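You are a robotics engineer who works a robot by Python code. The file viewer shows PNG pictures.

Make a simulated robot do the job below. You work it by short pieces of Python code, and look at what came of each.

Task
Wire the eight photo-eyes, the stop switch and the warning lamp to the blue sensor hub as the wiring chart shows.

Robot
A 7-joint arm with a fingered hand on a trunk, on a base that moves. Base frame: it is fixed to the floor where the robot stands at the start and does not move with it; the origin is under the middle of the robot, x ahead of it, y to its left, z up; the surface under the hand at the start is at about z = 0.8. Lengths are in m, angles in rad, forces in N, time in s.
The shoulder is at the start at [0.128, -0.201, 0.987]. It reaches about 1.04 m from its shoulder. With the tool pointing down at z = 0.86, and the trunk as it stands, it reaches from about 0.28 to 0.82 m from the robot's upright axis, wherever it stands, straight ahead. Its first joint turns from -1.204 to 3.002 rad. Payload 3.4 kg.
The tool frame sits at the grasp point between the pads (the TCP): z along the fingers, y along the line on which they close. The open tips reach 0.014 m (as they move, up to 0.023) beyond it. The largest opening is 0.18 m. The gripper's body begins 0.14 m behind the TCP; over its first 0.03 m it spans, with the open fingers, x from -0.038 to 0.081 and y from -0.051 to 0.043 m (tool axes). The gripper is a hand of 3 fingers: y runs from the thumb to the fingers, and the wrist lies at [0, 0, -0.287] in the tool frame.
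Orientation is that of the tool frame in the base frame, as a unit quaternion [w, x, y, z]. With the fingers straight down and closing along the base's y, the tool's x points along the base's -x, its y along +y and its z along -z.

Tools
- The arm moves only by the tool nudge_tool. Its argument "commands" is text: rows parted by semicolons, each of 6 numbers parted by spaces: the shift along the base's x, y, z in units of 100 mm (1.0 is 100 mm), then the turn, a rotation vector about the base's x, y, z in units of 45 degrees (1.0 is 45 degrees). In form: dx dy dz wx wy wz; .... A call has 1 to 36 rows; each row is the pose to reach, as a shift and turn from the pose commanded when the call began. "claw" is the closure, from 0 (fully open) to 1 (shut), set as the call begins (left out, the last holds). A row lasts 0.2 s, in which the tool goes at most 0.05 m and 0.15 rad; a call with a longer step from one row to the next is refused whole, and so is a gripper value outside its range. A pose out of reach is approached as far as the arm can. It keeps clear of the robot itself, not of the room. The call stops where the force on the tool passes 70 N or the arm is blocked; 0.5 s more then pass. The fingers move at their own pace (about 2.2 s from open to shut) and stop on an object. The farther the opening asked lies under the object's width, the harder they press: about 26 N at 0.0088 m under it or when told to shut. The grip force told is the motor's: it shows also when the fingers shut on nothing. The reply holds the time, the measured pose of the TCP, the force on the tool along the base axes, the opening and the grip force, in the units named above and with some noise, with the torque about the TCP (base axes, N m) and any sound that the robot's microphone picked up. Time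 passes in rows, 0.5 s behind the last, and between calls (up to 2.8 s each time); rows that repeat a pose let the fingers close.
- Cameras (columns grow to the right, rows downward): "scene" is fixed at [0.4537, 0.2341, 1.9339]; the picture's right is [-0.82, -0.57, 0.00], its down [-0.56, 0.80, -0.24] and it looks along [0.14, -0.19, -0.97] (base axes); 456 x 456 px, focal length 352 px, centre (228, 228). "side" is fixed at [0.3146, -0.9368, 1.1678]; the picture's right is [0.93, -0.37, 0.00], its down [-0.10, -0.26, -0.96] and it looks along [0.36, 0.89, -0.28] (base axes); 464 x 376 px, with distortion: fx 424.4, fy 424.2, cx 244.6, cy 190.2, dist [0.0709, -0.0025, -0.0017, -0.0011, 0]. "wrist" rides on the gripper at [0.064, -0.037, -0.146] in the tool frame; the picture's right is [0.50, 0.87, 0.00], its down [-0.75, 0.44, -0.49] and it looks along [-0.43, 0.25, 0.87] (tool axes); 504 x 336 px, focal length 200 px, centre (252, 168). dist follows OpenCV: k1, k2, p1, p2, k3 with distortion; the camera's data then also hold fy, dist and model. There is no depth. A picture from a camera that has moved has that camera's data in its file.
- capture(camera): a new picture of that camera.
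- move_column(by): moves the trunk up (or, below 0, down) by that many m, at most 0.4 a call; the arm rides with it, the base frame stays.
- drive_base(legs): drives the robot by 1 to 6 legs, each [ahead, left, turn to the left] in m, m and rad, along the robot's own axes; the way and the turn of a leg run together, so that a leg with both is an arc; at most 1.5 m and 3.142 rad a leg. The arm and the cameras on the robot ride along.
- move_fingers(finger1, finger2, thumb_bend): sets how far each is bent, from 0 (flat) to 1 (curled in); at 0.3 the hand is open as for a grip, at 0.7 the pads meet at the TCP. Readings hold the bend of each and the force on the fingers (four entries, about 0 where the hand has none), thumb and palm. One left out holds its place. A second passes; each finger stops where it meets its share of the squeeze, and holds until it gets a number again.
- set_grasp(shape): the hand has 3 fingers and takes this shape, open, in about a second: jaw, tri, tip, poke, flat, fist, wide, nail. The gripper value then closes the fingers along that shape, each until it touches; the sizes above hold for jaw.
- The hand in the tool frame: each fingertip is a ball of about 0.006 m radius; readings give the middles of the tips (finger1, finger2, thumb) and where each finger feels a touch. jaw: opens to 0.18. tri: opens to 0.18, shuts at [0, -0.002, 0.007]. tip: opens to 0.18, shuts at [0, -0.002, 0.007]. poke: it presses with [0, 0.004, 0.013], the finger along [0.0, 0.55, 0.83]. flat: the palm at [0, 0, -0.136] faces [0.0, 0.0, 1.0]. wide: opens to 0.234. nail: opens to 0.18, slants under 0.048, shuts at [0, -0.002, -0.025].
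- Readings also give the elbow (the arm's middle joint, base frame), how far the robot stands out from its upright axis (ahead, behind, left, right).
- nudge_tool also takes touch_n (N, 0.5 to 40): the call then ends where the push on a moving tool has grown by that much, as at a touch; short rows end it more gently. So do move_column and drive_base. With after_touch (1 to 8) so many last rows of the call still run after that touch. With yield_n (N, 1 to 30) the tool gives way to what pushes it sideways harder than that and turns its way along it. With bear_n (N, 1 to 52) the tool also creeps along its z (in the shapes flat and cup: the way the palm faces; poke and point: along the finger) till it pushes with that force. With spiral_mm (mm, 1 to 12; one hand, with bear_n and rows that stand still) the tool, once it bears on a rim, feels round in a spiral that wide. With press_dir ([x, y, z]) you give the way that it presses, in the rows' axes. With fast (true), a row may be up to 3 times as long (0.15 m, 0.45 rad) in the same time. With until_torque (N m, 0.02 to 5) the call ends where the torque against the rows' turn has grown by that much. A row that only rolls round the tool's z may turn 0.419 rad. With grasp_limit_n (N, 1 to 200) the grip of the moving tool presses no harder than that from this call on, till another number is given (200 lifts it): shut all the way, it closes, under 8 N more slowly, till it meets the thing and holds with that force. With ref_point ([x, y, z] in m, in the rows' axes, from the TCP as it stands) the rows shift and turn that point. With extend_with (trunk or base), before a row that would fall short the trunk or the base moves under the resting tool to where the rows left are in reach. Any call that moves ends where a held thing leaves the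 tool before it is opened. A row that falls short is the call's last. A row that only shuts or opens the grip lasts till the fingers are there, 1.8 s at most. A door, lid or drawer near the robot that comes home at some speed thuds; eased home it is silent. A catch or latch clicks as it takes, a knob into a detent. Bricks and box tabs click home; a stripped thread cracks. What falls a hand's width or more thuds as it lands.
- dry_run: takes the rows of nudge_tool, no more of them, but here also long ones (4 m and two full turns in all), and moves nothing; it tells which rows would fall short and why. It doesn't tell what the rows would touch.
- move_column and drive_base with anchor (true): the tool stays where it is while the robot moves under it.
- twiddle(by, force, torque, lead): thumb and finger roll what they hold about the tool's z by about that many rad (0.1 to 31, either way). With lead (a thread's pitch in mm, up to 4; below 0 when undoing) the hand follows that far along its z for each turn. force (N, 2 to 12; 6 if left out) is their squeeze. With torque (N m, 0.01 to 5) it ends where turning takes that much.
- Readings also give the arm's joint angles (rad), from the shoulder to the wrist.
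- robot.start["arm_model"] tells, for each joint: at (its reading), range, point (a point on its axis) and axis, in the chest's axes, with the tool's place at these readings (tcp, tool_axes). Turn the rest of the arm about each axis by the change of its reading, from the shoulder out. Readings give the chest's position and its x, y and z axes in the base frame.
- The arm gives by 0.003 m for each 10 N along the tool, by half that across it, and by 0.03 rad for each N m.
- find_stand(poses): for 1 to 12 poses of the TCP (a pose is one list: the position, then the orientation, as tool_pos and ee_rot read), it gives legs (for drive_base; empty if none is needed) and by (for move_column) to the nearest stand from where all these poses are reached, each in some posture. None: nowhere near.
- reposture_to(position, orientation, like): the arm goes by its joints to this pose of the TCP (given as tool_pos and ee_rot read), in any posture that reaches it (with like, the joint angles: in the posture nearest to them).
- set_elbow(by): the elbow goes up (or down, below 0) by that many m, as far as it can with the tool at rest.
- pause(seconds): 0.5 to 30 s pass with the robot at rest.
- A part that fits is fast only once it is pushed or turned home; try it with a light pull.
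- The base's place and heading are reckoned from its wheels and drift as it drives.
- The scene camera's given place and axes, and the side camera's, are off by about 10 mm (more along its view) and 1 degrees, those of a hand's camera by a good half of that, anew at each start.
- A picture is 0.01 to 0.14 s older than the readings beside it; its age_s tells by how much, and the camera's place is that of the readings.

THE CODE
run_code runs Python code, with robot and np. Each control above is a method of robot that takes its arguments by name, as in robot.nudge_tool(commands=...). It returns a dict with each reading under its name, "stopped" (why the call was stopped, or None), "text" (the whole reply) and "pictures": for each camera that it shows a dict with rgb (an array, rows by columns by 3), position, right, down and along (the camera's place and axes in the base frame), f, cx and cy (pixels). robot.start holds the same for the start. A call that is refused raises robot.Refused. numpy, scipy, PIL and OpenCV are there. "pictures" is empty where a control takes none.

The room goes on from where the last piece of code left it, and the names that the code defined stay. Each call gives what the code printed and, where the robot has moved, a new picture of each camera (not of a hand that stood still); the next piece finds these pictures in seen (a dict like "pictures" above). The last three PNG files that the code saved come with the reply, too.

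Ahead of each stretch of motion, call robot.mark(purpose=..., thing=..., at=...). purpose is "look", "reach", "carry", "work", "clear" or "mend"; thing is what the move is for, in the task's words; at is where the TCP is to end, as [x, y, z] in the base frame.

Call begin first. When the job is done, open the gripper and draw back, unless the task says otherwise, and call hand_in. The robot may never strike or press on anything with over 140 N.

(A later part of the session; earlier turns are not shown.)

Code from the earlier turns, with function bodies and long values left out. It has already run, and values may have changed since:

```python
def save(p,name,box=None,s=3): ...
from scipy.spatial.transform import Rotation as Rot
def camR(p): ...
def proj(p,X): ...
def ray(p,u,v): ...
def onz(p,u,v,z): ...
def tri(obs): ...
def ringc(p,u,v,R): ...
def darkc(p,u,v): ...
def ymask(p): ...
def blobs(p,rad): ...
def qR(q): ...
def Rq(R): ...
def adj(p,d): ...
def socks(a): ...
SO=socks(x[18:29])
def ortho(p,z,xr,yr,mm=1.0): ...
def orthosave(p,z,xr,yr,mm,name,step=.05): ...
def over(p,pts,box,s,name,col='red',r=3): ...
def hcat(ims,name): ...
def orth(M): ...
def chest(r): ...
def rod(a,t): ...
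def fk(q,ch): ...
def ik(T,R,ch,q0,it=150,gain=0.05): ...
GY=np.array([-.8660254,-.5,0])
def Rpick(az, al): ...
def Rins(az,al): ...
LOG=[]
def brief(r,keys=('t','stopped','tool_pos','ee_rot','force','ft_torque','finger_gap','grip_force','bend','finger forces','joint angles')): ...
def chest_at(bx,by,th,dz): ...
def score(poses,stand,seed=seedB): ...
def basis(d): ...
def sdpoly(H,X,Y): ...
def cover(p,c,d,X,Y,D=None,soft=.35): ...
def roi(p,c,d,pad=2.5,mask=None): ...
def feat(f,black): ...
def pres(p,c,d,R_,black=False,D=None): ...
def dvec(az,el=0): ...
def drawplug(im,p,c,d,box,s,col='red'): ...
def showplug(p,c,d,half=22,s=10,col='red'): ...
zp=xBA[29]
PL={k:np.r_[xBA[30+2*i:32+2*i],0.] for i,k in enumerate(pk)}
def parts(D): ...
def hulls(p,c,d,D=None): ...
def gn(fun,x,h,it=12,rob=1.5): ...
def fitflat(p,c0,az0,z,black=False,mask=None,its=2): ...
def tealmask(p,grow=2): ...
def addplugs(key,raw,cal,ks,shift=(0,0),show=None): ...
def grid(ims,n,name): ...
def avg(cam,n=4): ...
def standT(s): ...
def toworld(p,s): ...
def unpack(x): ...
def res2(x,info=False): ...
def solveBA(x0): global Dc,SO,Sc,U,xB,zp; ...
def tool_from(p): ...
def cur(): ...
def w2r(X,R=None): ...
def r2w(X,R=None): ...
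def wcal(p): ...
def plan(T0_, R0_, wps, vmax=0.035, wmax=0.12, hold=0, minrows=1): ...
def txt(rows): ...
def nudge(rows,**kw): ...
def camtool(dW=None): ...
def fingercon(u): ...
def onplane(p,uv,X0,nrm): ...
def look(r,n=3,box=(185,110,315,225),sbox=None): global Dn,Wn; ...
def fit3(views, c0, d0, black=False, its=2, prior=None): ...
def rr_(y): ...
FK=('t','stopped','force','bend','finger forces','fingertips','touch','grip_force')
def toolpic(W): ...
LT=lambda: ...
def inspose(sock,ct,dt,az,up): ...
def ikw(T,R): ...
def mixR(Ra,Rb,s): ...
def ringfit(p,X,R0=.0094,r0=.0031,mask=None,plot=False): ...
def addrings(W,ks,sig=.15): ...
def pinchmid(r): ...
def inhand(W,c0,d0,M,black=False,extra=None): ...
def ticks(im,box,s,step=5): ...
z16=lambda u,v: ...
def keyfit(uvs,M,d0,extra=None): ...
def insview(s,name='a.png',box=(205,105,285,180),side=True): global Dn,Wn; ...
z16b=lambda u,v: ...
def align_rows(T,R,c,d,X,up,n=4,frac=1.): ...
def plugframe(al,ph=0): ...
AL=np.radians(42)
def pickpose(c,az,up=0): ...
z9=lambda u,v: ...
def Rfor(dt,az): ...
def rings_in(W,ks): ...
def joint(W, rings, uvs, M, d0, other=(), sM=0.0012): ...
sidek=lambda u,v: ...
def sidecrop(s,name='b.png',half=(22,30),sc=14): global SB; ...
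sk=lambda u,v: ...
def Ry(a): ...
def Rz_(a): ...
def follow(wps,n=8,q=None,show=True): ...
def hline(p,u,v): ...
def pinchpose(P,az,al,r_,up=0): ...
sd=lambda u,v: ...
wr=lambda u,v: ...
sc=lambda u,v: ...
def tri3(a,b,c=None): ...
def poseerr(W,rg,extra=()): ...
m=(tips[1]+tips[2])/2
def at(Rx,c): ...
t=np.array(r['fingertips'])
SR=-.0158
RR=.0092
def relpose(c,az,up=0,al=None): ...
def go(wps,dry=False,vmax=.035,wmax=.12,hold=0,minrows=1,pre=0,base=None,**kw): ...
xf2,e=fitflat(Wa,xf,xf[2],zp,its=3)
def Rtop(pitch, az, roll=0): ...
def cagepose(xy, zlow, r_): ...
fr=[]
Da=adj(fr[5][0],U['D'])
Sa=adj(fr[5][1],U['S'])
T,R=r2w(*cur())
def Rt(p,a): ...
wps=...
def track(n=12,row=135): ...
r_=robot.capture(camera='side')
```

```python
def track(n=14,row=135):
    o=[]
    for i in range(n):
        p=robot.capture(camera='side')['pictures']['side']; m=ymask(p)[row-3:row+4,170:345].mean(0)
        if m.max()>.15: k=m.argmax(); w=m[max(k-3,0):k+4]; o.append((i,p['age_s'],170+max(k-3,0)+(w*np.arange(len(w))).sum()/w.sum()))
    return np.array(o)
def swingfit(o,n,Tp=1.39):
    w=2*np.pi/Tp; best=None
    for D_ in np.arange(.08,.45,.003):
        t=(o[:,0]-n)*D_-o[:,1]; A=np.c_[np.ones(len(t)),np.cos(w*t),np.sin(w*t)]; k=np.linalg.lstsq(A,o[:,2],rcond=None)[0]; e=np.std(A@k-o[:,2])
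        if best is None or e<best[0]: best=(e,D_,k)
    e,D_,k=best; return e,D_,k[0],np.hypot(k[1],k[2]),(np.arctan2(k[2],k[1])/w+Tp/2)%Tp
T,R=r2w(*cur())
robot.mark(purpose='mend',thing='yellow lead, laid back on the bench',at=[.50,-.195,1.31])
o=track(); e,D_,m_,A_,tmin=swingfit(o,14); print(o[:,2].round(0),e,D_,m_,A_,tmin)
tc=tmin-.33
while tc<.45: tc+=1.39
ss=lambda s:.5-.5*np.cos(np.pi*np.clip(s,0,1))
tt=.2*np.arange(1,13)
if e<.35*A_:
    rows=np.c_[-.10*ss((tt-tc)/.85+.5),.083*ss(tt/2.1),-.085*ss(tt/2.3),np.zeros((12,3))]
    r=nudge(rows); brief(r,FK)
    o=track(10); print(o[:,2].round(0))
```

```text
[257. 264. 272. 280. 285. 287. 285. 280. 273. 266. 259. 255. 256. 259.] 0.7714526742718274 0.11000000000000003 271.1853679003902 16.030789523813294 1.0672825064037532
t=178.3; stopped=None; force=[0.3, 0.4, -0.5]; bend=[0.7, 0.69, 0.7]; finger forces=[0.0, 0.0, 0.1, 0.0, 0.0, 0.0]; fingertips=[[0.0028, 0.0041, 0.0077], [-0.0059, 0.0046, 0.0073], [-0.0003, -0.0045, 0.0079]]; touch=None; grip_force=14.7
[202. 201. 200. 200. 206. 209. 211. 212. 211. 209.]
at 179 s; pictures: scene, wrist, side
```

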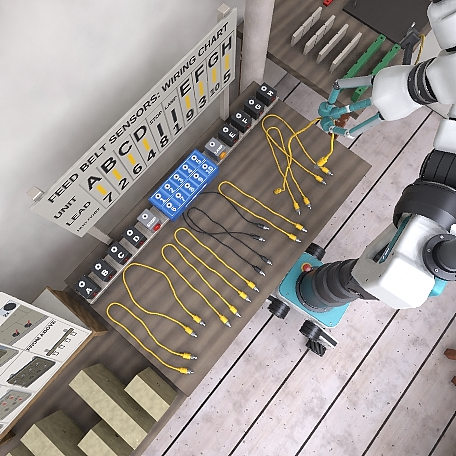

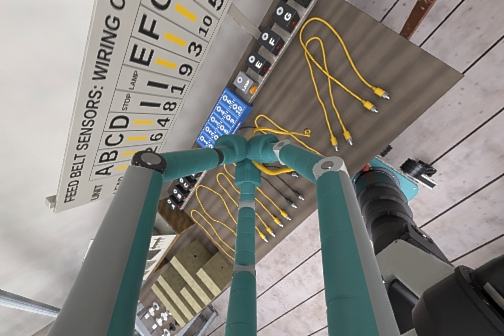

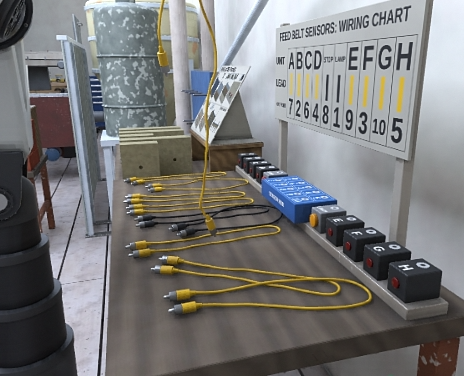

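```python
T,R=r2w(*cur())
wps=[(np.array([.500,-.195,1.281]),R),(np.array([.55,-.21,1.263]),Rt(62,-.03)),(np.array([.62,-.25,1.215]),Rt(68,-.03)),(np.array([.685,-.32,1.13]),Rt(76,-.03)),(np.array([.64,-.41,1.05]),Rt(85,0)),(np.array([.56,-.43,1.01]),Rt(88,0))]
follow(wps,n=4)
r=go(wps,vmax=.022); brief(r,FK)
Dn,_=avg('side',2); Sn,_=avg('scene',2); Da=adj(Dn,U['D']); Sa=adj(Sn,U['S'])
over(Da,[],(140,120,464,376),4,'a.png'); orthosave(Sa,0.803,(0.33,0.92),(-0.6,-0.05),0.55,'b.png')
```

```text
[ 0.5   -0.195  1.281] [ 2.54  0.83 -1.49  2.22 -1.11  1.72  1.47] e 0.000 worst 0.25 elbow [ 0.38 -0.54  1.47]
[ 0.55  -0.21   1.263] [ 2.47  0.88 -1.58  2.17 -1.21  1.68  1.34] e 0.000 worst 0.30 elbow [ 0.39 -0.56  1.45]
[ 0.62  -0.25   1.215] [ 2.35  0.96 -1.71  2.05 -1.32  1.63  1.11] e 0.000 worst 0.34 elbow [ 0.4  -0.58  1.41]
[ 0.685 -0.32   1.13 ] [ 2.16  1.05 -1.8   1.87 -1.42  1.57  0.84] e 0.000 worst 0.40 elbow [ 0.4  -0.6   1.35]
[ 0.64 -0.41  1.05] [ 2.02  1.28 -1.81  1.89 -1.46  1.61  0.6 ] e 0.000 worst 0.39 elbow [ 0.34 -0.64  1.29]
[ 0.56 -0.43  1.01] [ 1.88  1.47 -1.71  2.08 -1.5   1.65  0.61] e 0.000 worst 0.36 elbow [ 0.28 -0.66  1.26]
rows 27 miss mm [-2.8  0.4  2.1] deg [-0.2 -0.4  0. ]
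t=189.1; stopped=None; force=[0.2, -0.9, 0.0]; bend=[0.7, 0.69, 0.7]; finger forces=[0.0, 0.0, 0.0, 0.0, 0.1, 0.1]; fingertips=[[0.0028, 0.0041, 0.0077], [-0.0059, 0.0046, 0.0073], [-0.0003, -0.0045, 0.0079]]; touch=None; grip_force=15.0
at 190 s; pictures: scene, wrist, side, a.png, b.png
```

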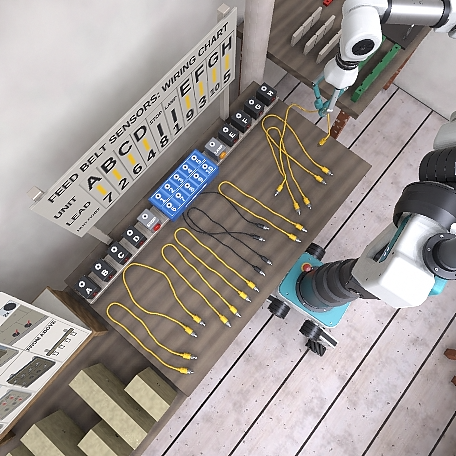

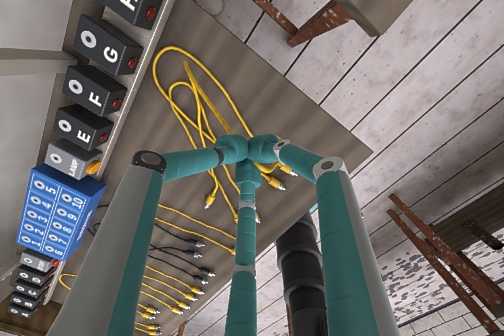

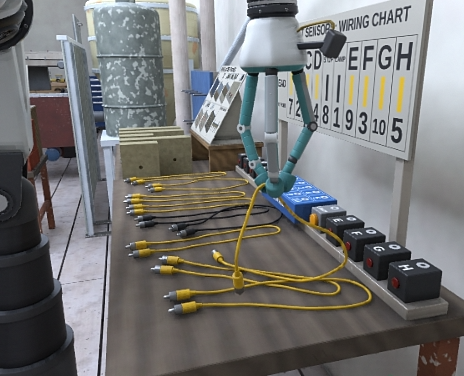

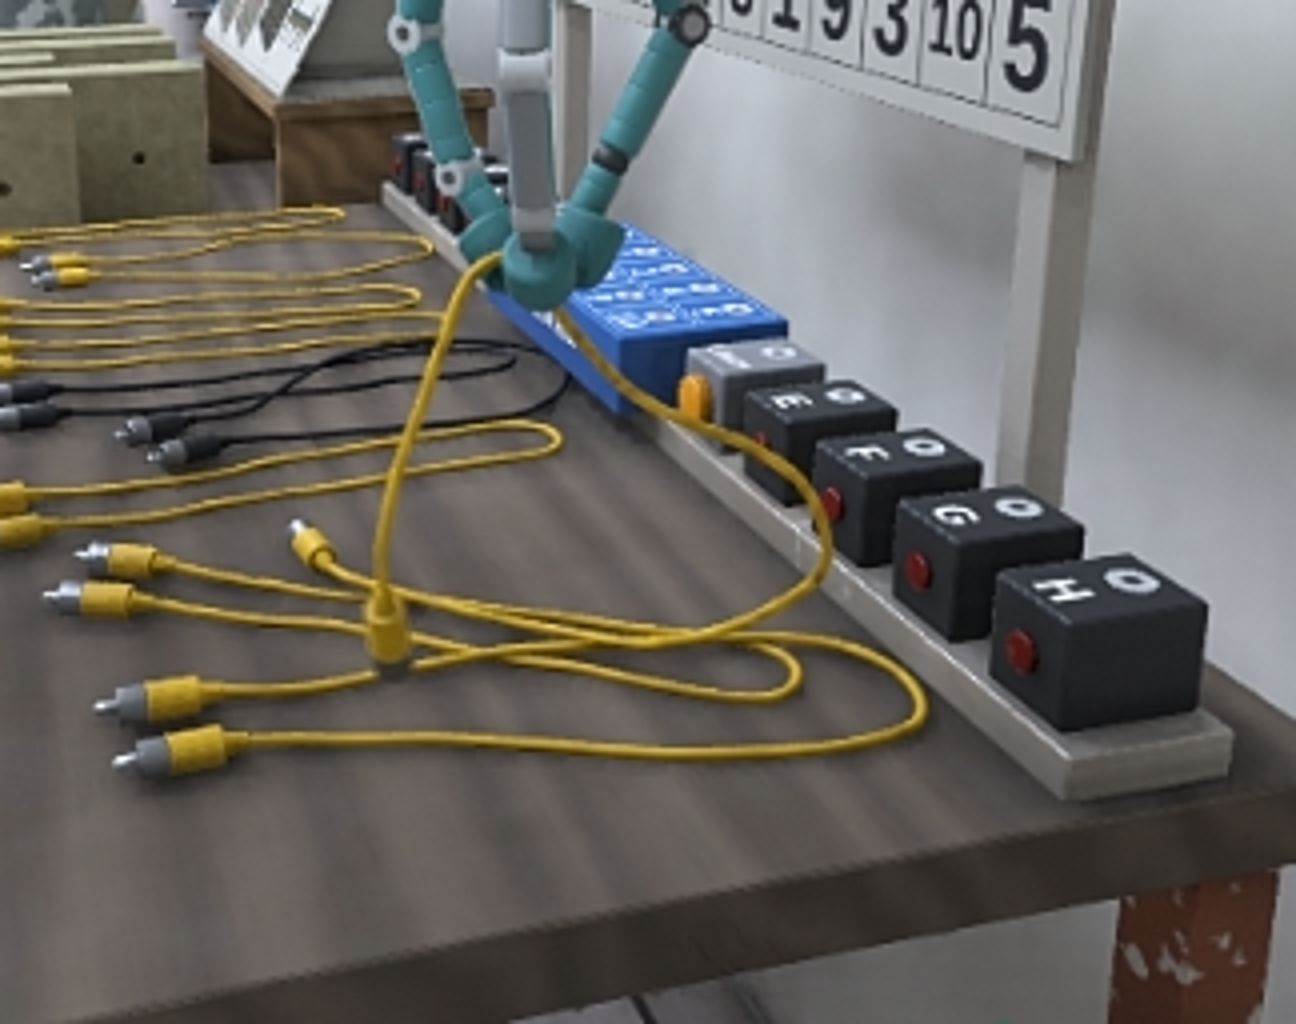

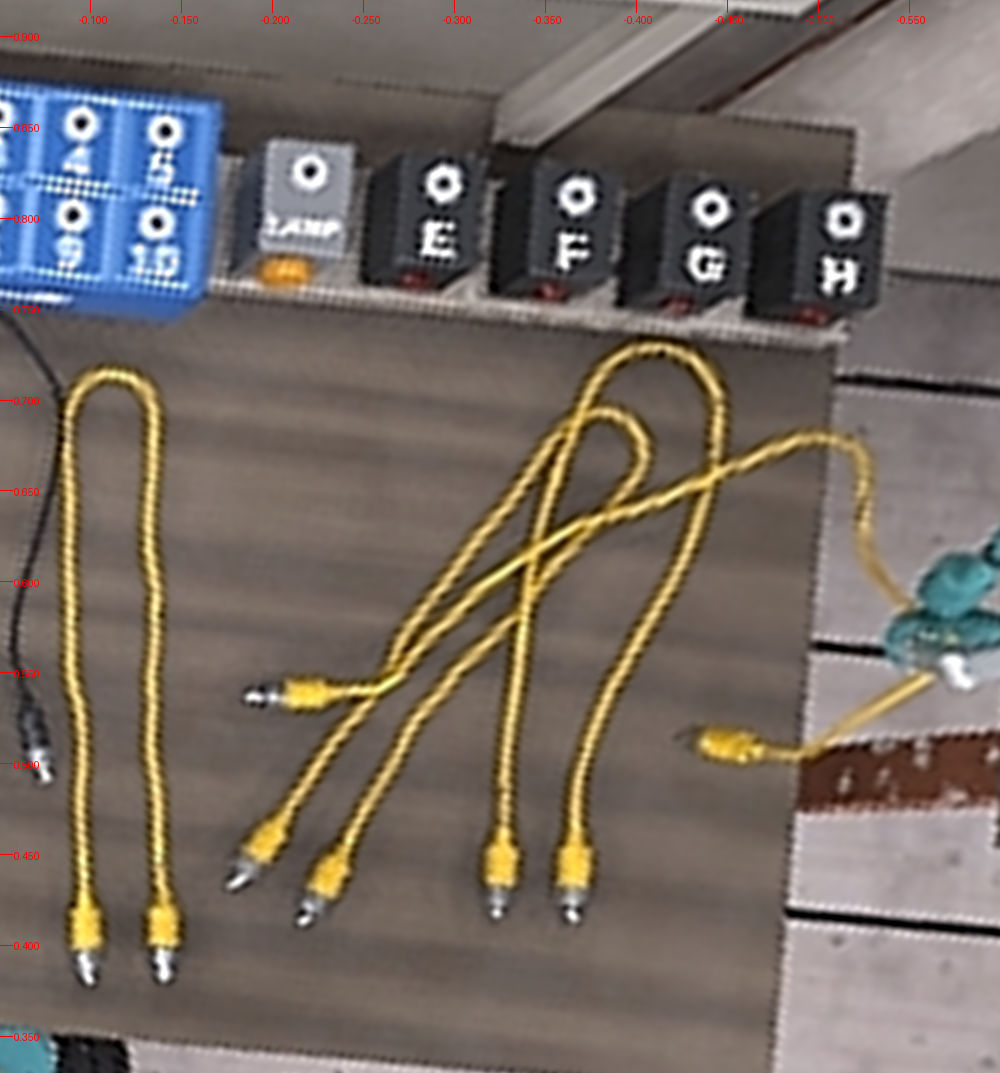

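```python
T,R=r2w(*cur())
wps=[(np.array([.50,-.44,.985]),Rt(90,0)),(np.array([.545,-.445,.958]),Rt(86,0)),(np.array([.60,-.44,.90]),Rt(76,0)),(np.array([.628,-.435,.842]),Rt(64,0))]
follow(wps,n=4)
r=go(wps,vmax=.02); brief(r,FK)
Dn,_=avg('side',2); Sn,_=avg('scene',2); Da=adj(Dn,U['D']); Sa=adj(Sn,U['S'])
over(Da,[],(140,170,464,376),4,'a.png'); orthosave(Sa,0.803,(0.33,0.92),(-0.6,-0.05),0.55,'b.png')
```

```text
[ 0.5   -0.44   0.985] [ 1.74  1.61 -1.62  2.21 -1.52  1.64  0.6 ] e 0.000 worst 0.30 elbow [ 0.23 -0.67  1.24]
[ 0.545 -0.445  0.958] [ 1.55  1.56 -1.51  2.14 -1.61  1.52  0.58] e 0.000 worst 0.32 elbow [ 0.25 -0.67  1.24]
[ 0.6  -0.44  0.9 ] [ 1.38  1.52 -1.5   2.12 -1.81  1.25  0.63] e 0.000 worst 0.37 elbow [ 0.26 -0.67  1.23]
[ 0.628 -0.435  0.842] [ 1.18  1.52 -1.5   2.16 -2.13  0.96  0.82] e 0.000 worst 0.36 elbow [ 0.26 -0.67  1.22]
rows 15 miss mm [-0.7 -1.  -1.3] deg [-0.2  0.1 -0.3]
t=196.5; stopped=None; force=[-0.1, -0.4, -0.4]; bend=[0.7, 0.69, 0.7]; finger forces=[0.1, 0.1, 0.1, 0.0, 0.1, 0.0]; fingertips=[[0.0028, 0.0041, 0.0077], [-0.0059, 0.0046, 0.0073], [-0.0003, -0.0045, 0.0079]]; touch=None; grip_force=15.0
at 196 s; pictures: scene, wrist, side, a.png, b.png
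```

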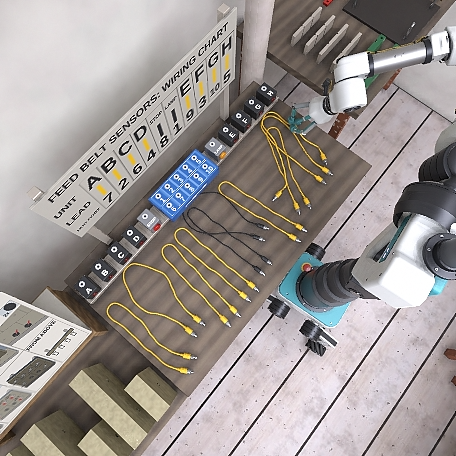

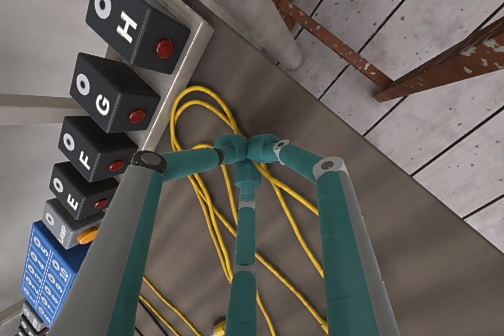

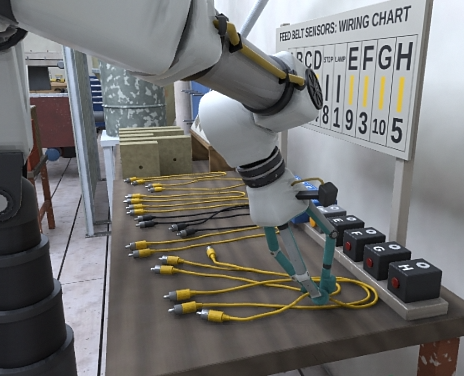

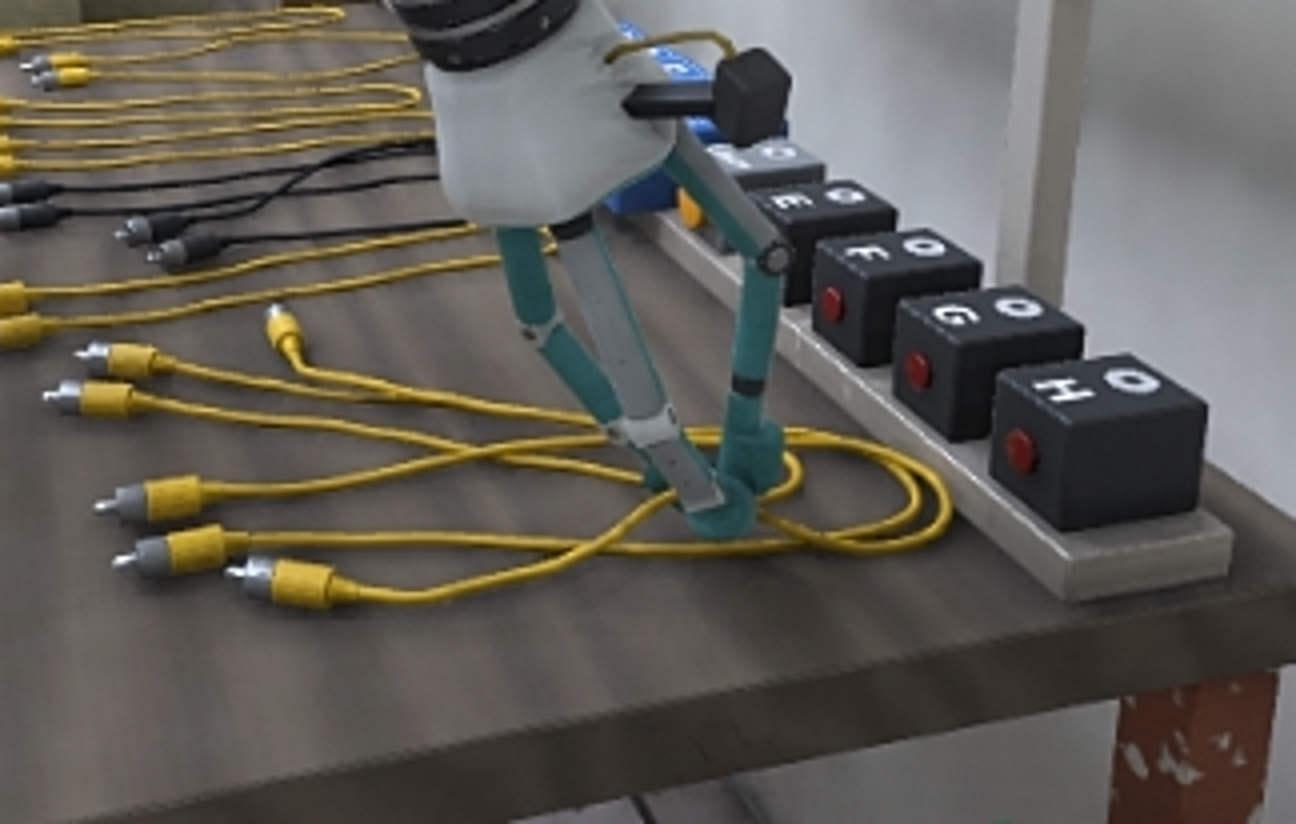

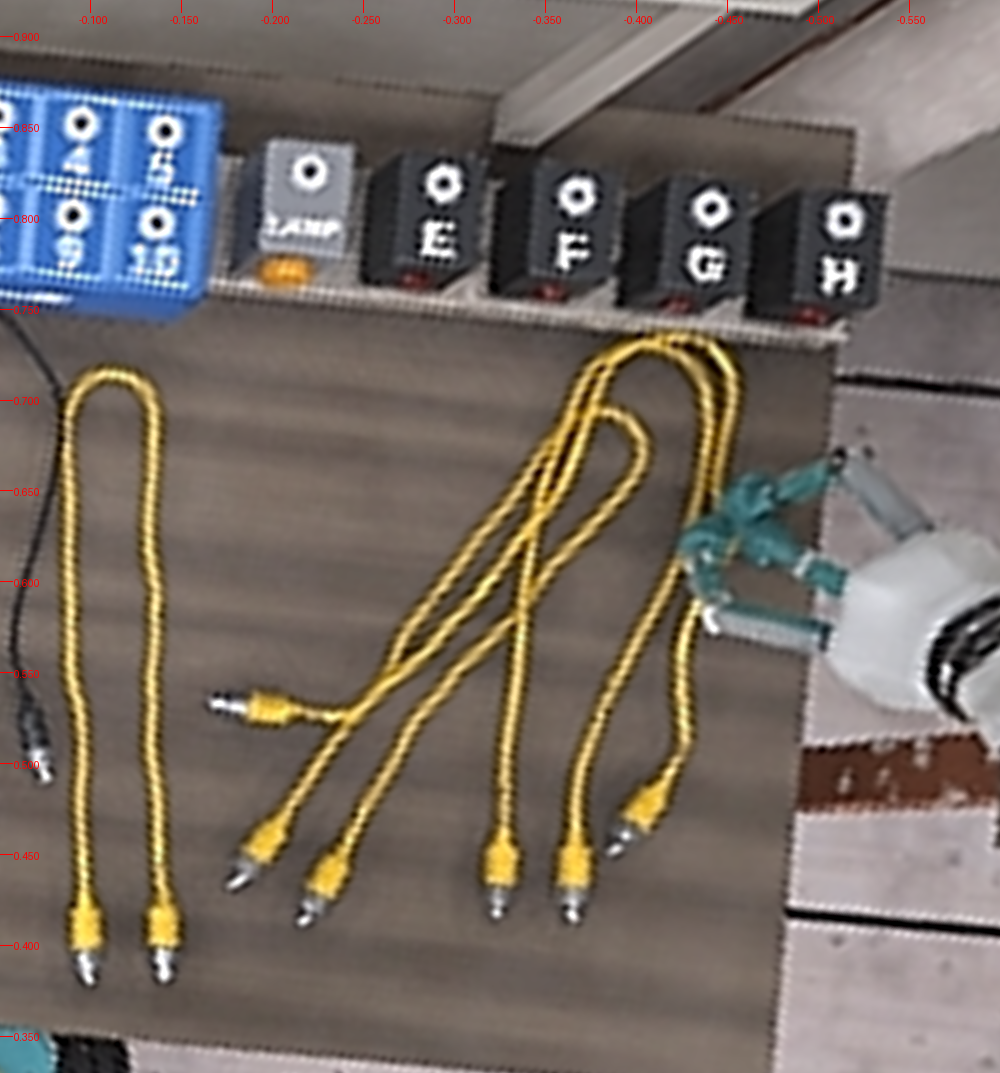

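```python
xf,e=fitflat(Sa,(.476,-.407),-.7,zp,its=3); print(xf,e)
T,R=r2w(*cur())
Th,Rh=relpose(xf,xf[2],.024)
wps=[(T+[-.004,0,.03],R),(np.array([.56,-.43,.885]),mixR(R,Rh,.6)),(Th,Rh)]
follow(wps+[relpose(xf,xf[2],0)],n=4)
d=go(wps,dry=True)
if 'every row' in d['text']:
    robot.mark(purpose='reach',thing='plug of the yellow lead for photo-eye H',at=relpose(xf,xf[2])[0].tolist())
    r=go(wps,pre=2,claw=.86,grasp_limit_n=9); brief(r,FK)
    Wn,_=avg('wrist',2); Wa=wcal(Wn)
    xf,e=fitflat(Wa,xf,xf[2],zp,its=3); print(xf,e)
    showplug(Wa,np.r_[xf[:2],zp],dvec(xf[2]),40,10).save('a.png')
```

```text
[ 0.4842 -0.407  -0.599 ] 1.2883798407548048
[ 0.625 -0.436  0.872] [ 1.42  1.55 -1.66  2.19 -2.06  1.01  0.79] e 0.000 worst 0.32 elbow [ 0.25 -0.67  1.23]
[ 0.56  -0.43   0.885] [ 1.49  1.23 -1.7   1.72 -1.44  1.64  1.43] e 0.000 worst 0.37 elbow [ 0.37 -0.64  1.22]
[ 0.499 -0.417  0.841] [ 1.33  1.21 -1.87  1.41 -1.01  1.64  1.72] e 0.000 worst 0.36 elbow [ 0.37 -0.63  1.19]
[ 0.499 -0.417  0.817] [ 1.27  1.18 -1.85  1.37 -1.02  1.62  1.69] e 0.000 worst 0.37 elbow [ 0.37 -0.63  1.18]
22 every row is in reach
rows 24 miss mm [-0.8 -0.7 -1.6] deg [-0.  -0.1  0.5]
t=202.3; stopped=None; force=[0.0, -0.3, 0.0]; bend=[0.64, 0.64, 0.64]; finger forces=[0.0, 0.0, 0.1, 0.0, 0.1, 0.1]; fingertips=[[0.017, 0.0099, 0.0068], [-0.0166, 0.0096, 0.0072], [0.0001, -0.0205, 0.0067]]; touch=None; grip_force=0.1
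[ 0.4875 -0.4274 -0.8499] 0.6760511536931463
at 202 s; pictures: scene, wrist, side, a.png
```

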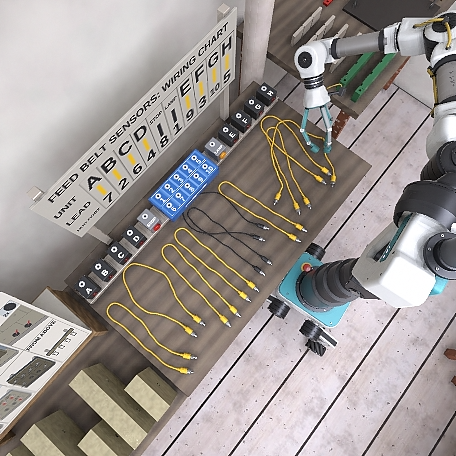

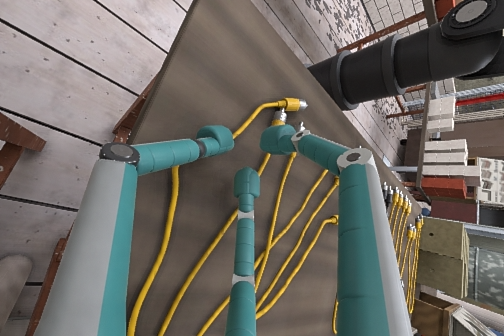

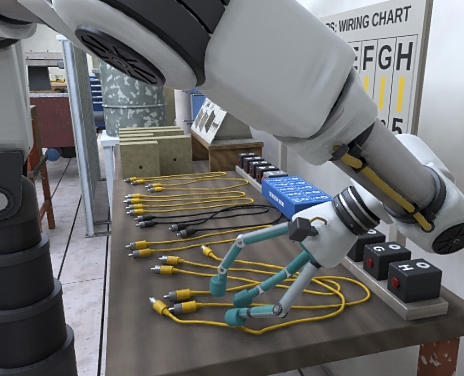

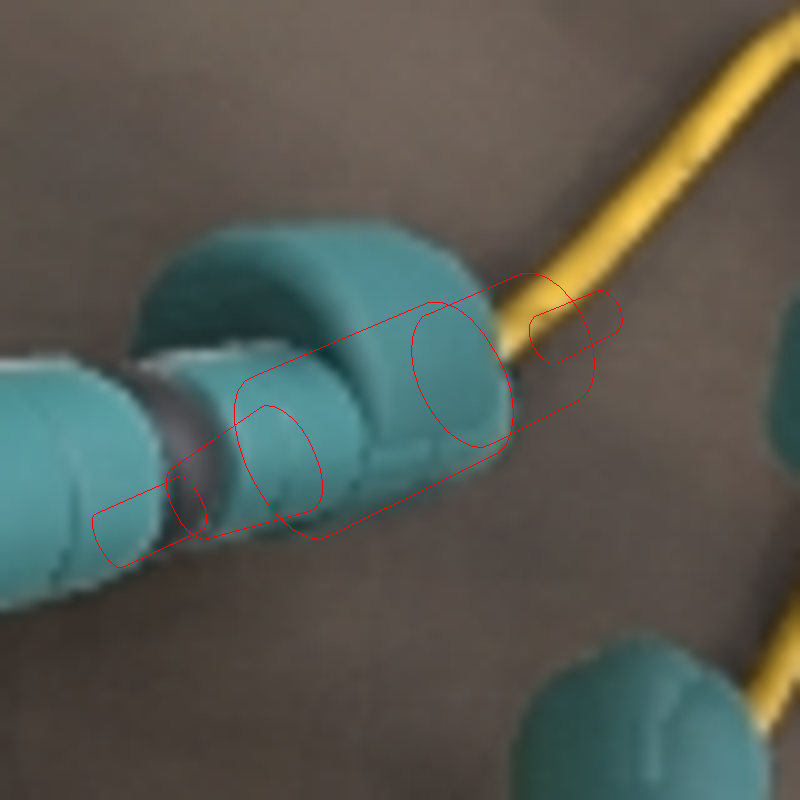

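```python
Wn,_=avg('wrist',2); Wa=wcal(Wn); Dn,_=avg('side',2); Da=adj(Dn,U['D']); Sn,_=avg('scene',2); Sa=adj(Sn,U['S'])
over(Da,[],(135,225,385,350),6,'a.png'); orthosave(Sa,0.803,(0.31,0.82),(-0.55,-0.05),0.5,'b.png')
c0=onz(Wa,293,105,zp); c9=onz(Wa,306,104,zp); a0=np.arctan2(*(c0-c9)[1::-1]); print(c0,a0)
xf,e=fitflat(Wa,c0,a0,zp,its=3); print(xf,e)
showplug(Wa,np.r_[xf[:2],zp],dvec(xf[2]),40,10).save('c.png')
```

```text
[ 0.4029 -0.3424  0.8085] -1.0452073387213086
[ 0.4046 -0.3473 -1.1199] 1.4122729511055792
at 202 s; pictures: a.png, b.png, c.png
```

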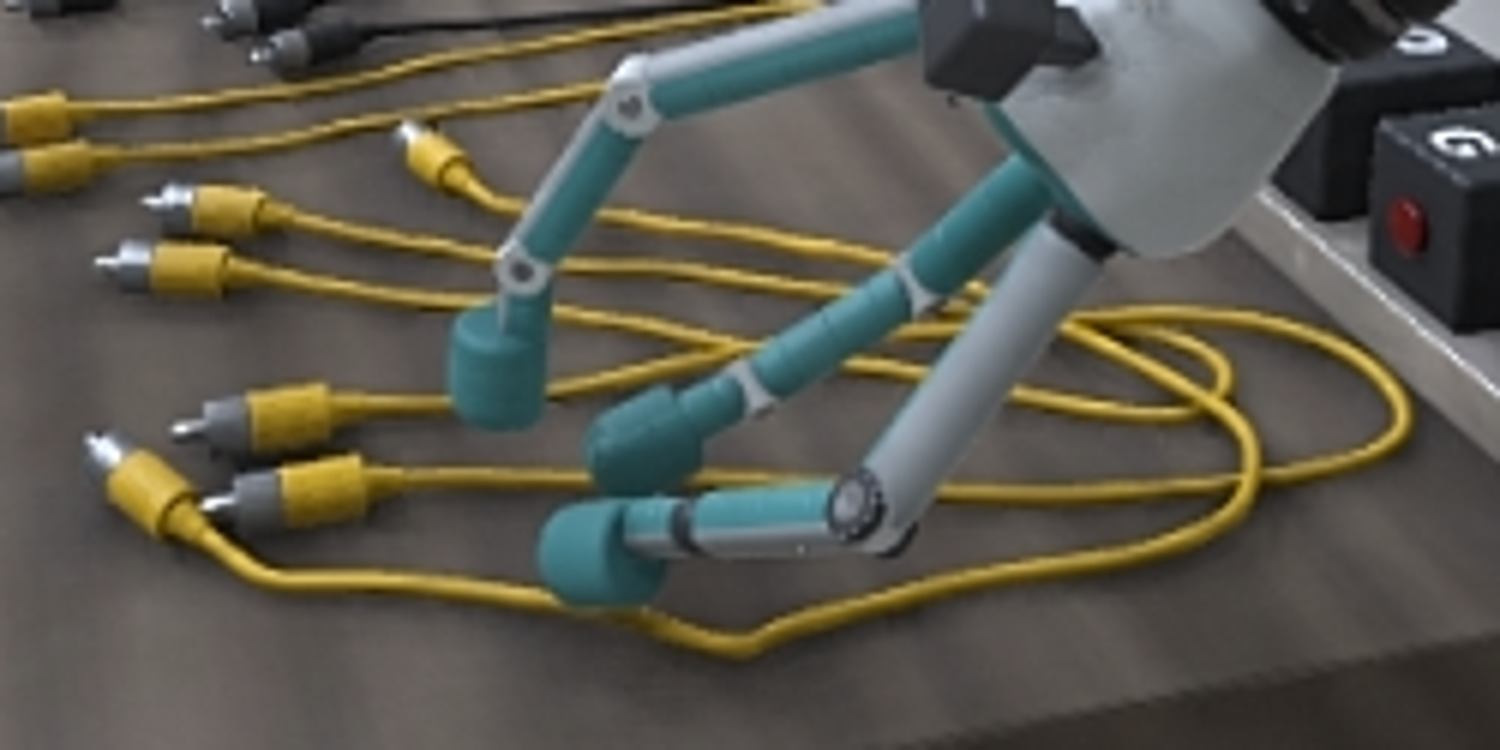

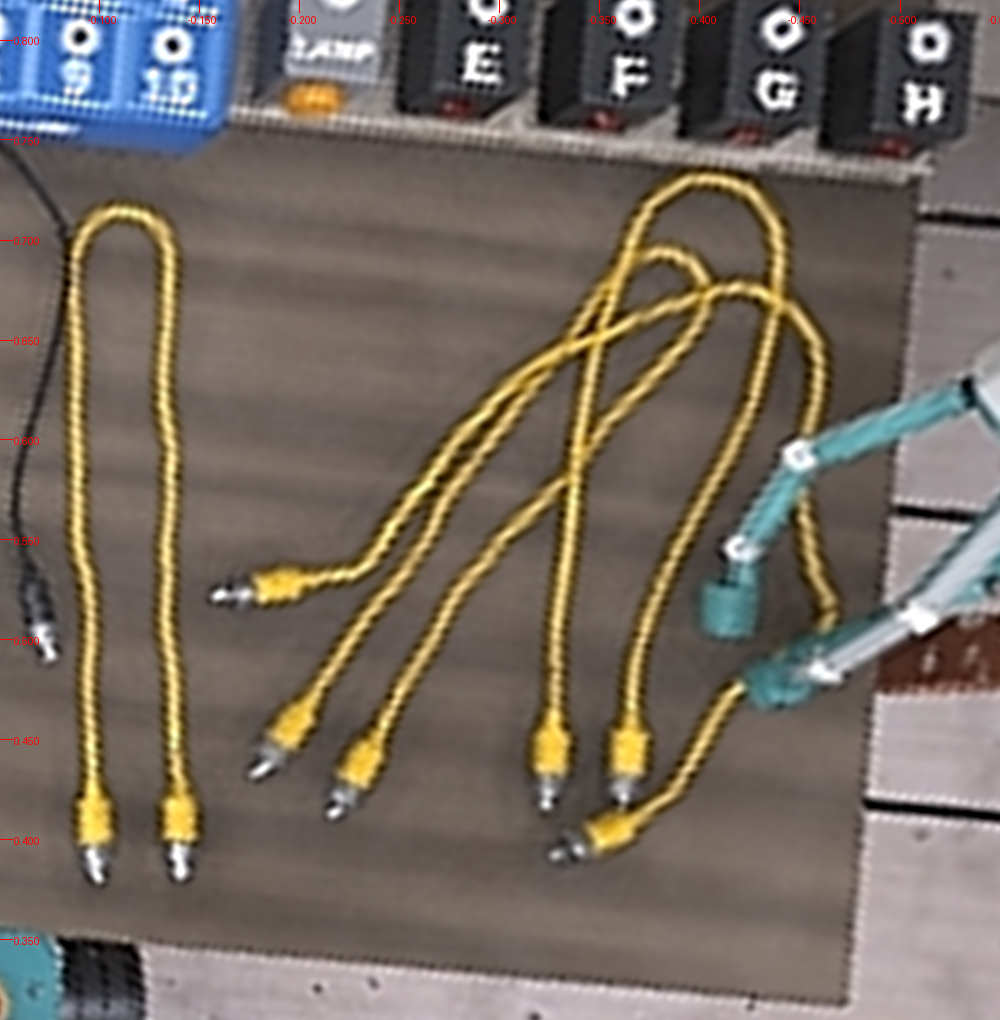

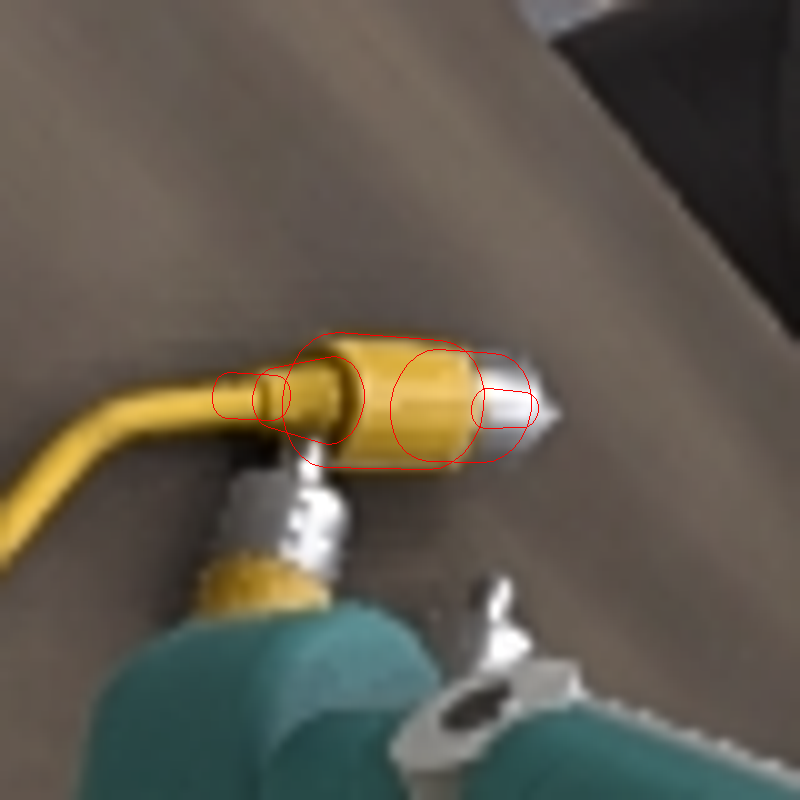

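```python
PL[1]=np.array(xf)
xf,e=fitflat(Sa,(.527,-.187),-1.42,zp,its=3); print(xf,e)
xw,e=fitflat(Wa,xf,xf[2],zp,its=3); print(xw,e)
xf=np.array([.527,-.188,-1.42]) if abs(xf[2]+1.42)>.2 else xf
T,R=r2w(*cur())
Th,Rh=relpose(xf,xf[2],.024)
wps=[(np.array([.515,-.32,.862]),mixR(R,Rh,.5)),(Th,Rh)]
cR=.5*RR*GY+[0,0,.007]-SR*plugframe(AL)[:,2]; dR=plugframe(AL)[:,2]; print(cR,dR)
T5,R5=inspose(SO[5] if 5 in SO else SO['5'],cR,dR,.25,.015)
Tp,Rp=relpose(xf,xf[2],0)
follow(wps+[(Tp,Rp),(Tp+[0,0,.04],Rp),(np.array([.68,-.17,.96]),mixR(Rp,R5,.6)),(T5,R5)],n=5); print(SO.keys())
```

```text
[ 0.5289 -0.1942 -1.3562] 1.3689358806242857
[ 0.5312 -0.2    -1.3106] 1.9114950340791435
[0.0052 0.003  0.0187] [0.5795 0.3346 0.7431]
[ 0.515 -0.32   0.862] [ 1.22  1.29 -1.72  1.66 -0.9   1.35  2.12] e 0.000 worst 0.44 elbow [ 0.34 -0.65  1.19]
[ 0.533 -0.212  0.841] [ 1.06  1.28 -1.66  1.89 -0.93  0.87  2.51] e 0.000 worst 0.49 elbow [ 0.33 -0.64  1.17]
[ 0.533 -0.212  0.817] [ 1.02  1.25 -1.66  1.85 -0.93  0.85  2.46] e 0.000 worst 0.50 elbow [ 0.34 -0.64  1.16]
[ 0.533 -0.212  0.857] [ 1.09  1.29 -1.65  1.91 -0.94  0.89  2.54] e 0.000 worst 0.46 elbow [ 0.33 -0.65  1.18]
[ 0.68 -0.17  0.96] [ 1.6   0.92 -1.59  1.99 -1.68  1.21  2.52] e 0.000 worst 0.37 elbow [ 0.47 -0.57  1.24]
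[ 0.818 -0.122  0.93 ] [ 1.52  0.69 -1.63  1.9  -2.33  1.11  2.2 ] e 0.000 worst 0.53 elbow [ 0.53 -0.51  1.22]
dict_keys(['A', 'B', 'C', 'D', 'STOP', 'LAMP', 'E', 'F', 'G', 'H', '1', '2', '3', '4', '5', '6', '7', '8', '9', '10'])
at 202 s; pictures: none, as the robot has not moved
```

```python
def fitplug(Wa,x0,black=False,name='a.png',its=3):
    xf,e=fitflat(Wa,x0,x0[2],zp,black=black,mask=tealmask(Wa),its=its); print('plug',xf,'moved mm',np.round((xf[:2]-x0[:2])*1000,1),'deg %.1f'%np.degrees(xf[2]-x0[2]),'e %.2f'%e)
    if name: showplug(Wa,np.r_[xf[:2],zp],dvec(xf[2]),40,10).save(name)
    return xf
robot.mark(purpose='reach',thing='plug of the yellow lead for hub port 5',at=Tp.tolist())
r=go(wps); brief(r,FK)
Wn,_=avg('wrist',2); Wa=wcal(Wn)
xf=fitplug(Wa,xf)
```

```text
rows 8 miss mm [-2.8 -1.4  2.1] deg [-0.   0.2 -0. ]
t=204.4; stopped=None; force=[0.5, 0.3, 0.1]; bend=[0.64, 0.64, 0.64]; finger forces=[0.1, 0.0, 0.1, 0.0, 0.1, 0.0]; fingertips=[[0.0164, 0.0102, 0.0072], [-0.0166, 0.0096, 0.0072], [0.0001, -0.0205, 0.0067]]; touch=None; grip_force=0.0
plug [ 0.53   -0.194  -1.3935] moved mm [1.2 0.2] deg -2.1 e 1.59
at 204 s; pictures: scene, wrist, side, a.png
```

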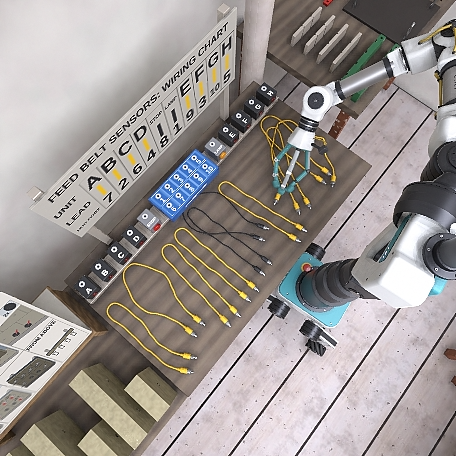

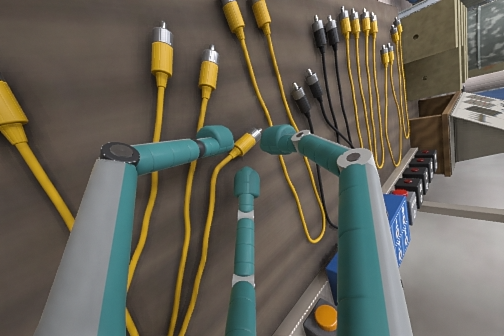

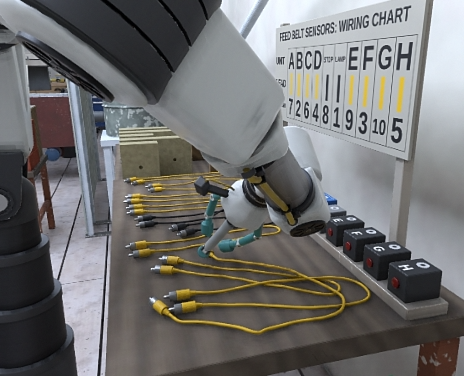

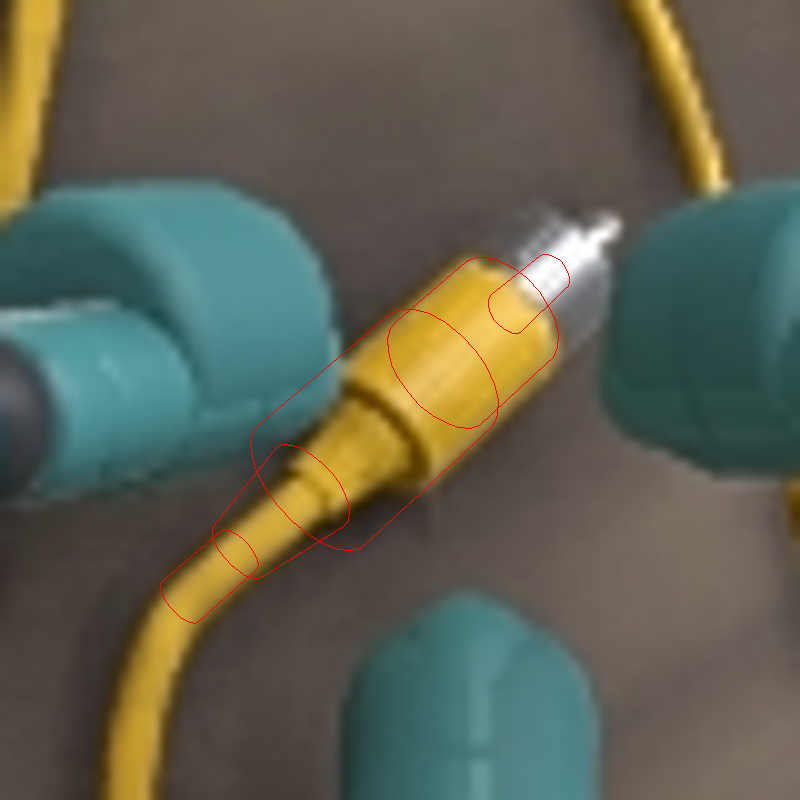

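```python
for ds in(-.006,0,.006,.012):
    x0=xf.copy(); x0[:2]+=dvec(xf[2])[:2]*ds; print(ds,fitflat(Wa,x0,x0[2],zp,mask=tealmask(Wa),its=3))
```

```text
-0.006 (array([ 0.53  , -0.194 , -1.3938]), np.float64(1.5859308416070428))
0 (array([ 0.53  , -0.194 , -1.3938]), np.float64(1.585881593199827))
0.006 (array([ 0.5286, -0.1844, -1.3767]), np.float64(0.9165139275842757))
0.012 (array([ 0.5286, -0.1844, -1.3723]), np.float64(0.9150141551873696))
at 204 s; pictures: none, as the robot has not moved
```

```python
def fitplug(Wa,x0,black=False,name='a.png',span=(-.012,-.006,0,.006,.012),lat=(0,)):
    mk=tealmask(Wa); best=[]; ym=ymask(Wa); g=Wa['rgb'].astype(float).max(2)
    for ds in span:
      for dn in lat:
        y0=np.array(x0,float); dv=dvec(x0[2]); y0[:2]+=dv[:2]*ds+np.array([-dv[1],dv[0]])*dn
        try: xf,e=fitflat(Wa,y0,y0[2],zp,black=black,mask=mk,its=3)
        except Exception as ex: continue
        uv=proj(Wa,np.r_[xf[:2],zp+.003]+np.outer(np.linspace(-.007,.005,5),dvec(xf[2]))).astype(int)
        if uv.min()<0 or uv[:,0].max()>=ym.shape[1] or uv[:,1].max()>=ym.shape[0]: continue
        ok=(np.median(g[uv[:,1],uv[:,0]])<70) if black else (np.median(ym[uv[:,1],uv[:,0]])>.4)
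        if ok: best.append((e,xf))
    best.sort(key=lambda b:b[0]); e,xf=best[0]
    print('plug',xf,'moved mm',np.round((xf[:2]-x0[:2])*1000,1),'deg %.1f'%np.degrees(xf[2]-x0[2]),'e',[round(b[0],2) for b in best])
    if name: showplug(Wa,np.r_[xf[:2],zp],dvec(xf[2]),40,10).save(name)
    return xf
def rows_to(base,poses):
    T,R=w2r(*base); return np.array([np.r_[w2r(*p)[0]-T,Rot.from_matrix(w2r(*p)[1]@R.T).as_rotvec()] for p in poses])
def descend(W,xf,claw=.93,off=(0,0,0),zmin=-.004):
    T,R=r2w(*tool_from(W)); Tp,Rp=relpose(xf,xf[2],0); Tp=Tp+off; h=T[2]-Tp[2]
    ups=list(np.arange(h-.004,.0045,-.0045))+list(np.arange(.003,zmin-1e-6,-.00175)); P=[]
    for u in ups:
        s=np.clip((h-u)/(h-.011),0,1); P.append((np.r_[T[:2]+(Tp[:2]-T[:2])*s,Tp[2]+u],mixR(R,Rp,s)))
    P.append((P[-1][0]+[0,0,.0008],Rp))
    r=nudge(rows_to((T,R),P),claw=claw,touch_n=1.6,after_touch=1)
    T2,R2=r2w(np.array(r['tool_pos']),qR(r['ee_rot'])); print('end - plan mm',np.round((T2-Tp)*1000,1),'rows',len(P)); return r
xf=fitplug(Wa,xf,name=None)
r=descend(Wn,xf); brief(r,FK)
T,R=look(r,n=2,box=(200,115,300,200))
xf2=fitplug(wcal(Wn),xf,name='b.png',span=(0,))
t=np.array(r['fingertips']); m=T+R@(t[1]+t[2])/2-np.r_[xf2[:2],zp]; dv=dvec(xf2[2]); print('mid: s %.1f lat %.1f up %.1f'%(m@dv*1e3,(m[0]*-dv[1]+m[1]*dv[0])*1e3,m[2]*1e3))
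```

```text
plug [ 0.5286 -0.1844 -1.3723] moved mm [-1.4  9.6] deg 1.2 e [np.float64(0.92), np.float64(0.92), np.float64(1.59), np.float64(1.59), np.float64(1.59)]
end - plan mm [ 0.3 -0.6  0.3] rows 10
t=207.1; stopped=None; force=[0.5, 0.3, -0.1]; bend=[0.67, 0.67, 0.67]; finger forces=[0.0, 0.1, 0.0, 0.0, 0.0, 0.0]; fingertips=[[0.011, 0.0063, 0.0077], [-0.0103, 0.0055, 0.0069], [0.0006, -0.0128, 0.0068]]; touch=None; grip_force=0.1
Traceback (most recent call last):
  File "code104", line 29, in <module>
    xf2=fitplug(wcal(Wn),xf,name='b.png',span=(0,))
  File "code104", line 12, in fitplug
    best.sort(key=lambda b:b[0]); e,xf=best[0]
                                       ~~~~^^^
IndexError: list index out of range
at 207 s; pictures: scene, wrist, side, a.png
```

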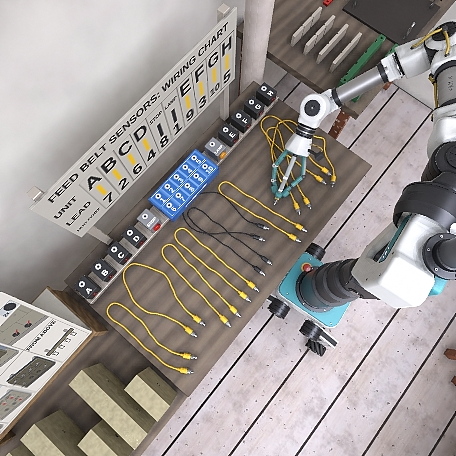

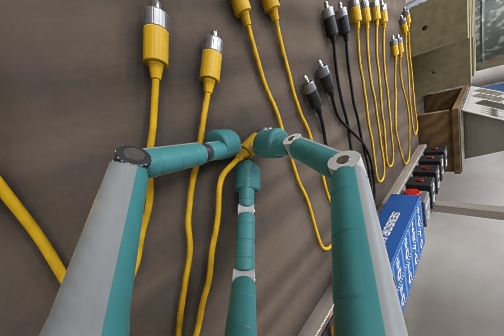

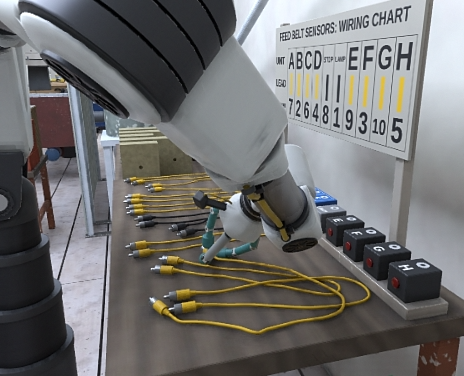

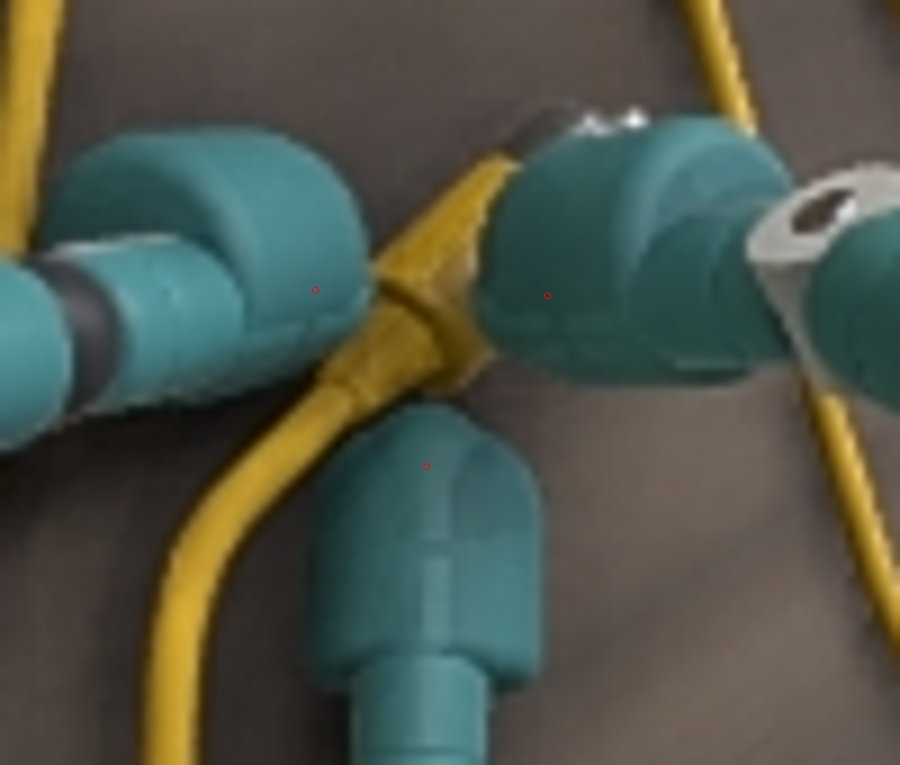

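```python
print(LOG[-1]['text'][-400:])
r=robot.move_fingers(finger1=.665,finger2=.78,thumb_bend=.78); LOG.append(r); brief(r,FK)
t=np.array(r['fingertips']); print('tips apart %.1f'%(1e3*np.linalg.norm(t[1]-t[2])))
T,R=look(r,n=1,box=(200,115,300,200))
```

```text
]
elbow: [0.357, -0.6335, 1.1875]
joints allow a turn about the tool's z of: [0.873, -5.585]
a touch in row 8; it went on from row 10
trunk travel left (down, up): [-0.352, 0.191]
robot x, y, heading: [0.1807, -0.0799, -0.003]
stands out: [0.437, 0.287, 0.268, 0.639]
chest position: [0.1963, -0.0882, 1.2453]
chest axes: [[0.9993, 0.0014, -0.0375], [-0.0012, 1.0, 0.0054], [0.0375, -0.0053, 0.9993]]
t=208.0; stopped=None; force=[-0.2, 0.4, -0.5]; bend=[0.66, 0.69, 0.69]; finger forces=[0.0, 4.1, 0.1, 0.1, 3.9, 0.0]; fingertips=[[0.0137, 0.0084, 0.0075], [-0.0061, 0.007, 0.0064], [0.0001, -0.005, 0.0065]]; touch=[None, [-0.0054, 0.0026, 0.0081], [-0.0031, -0.0025, 0.0061]]; grip_force=4.6
tips apart 13.5
at 208 s; pictures: scene, wrist, side, a.png
```

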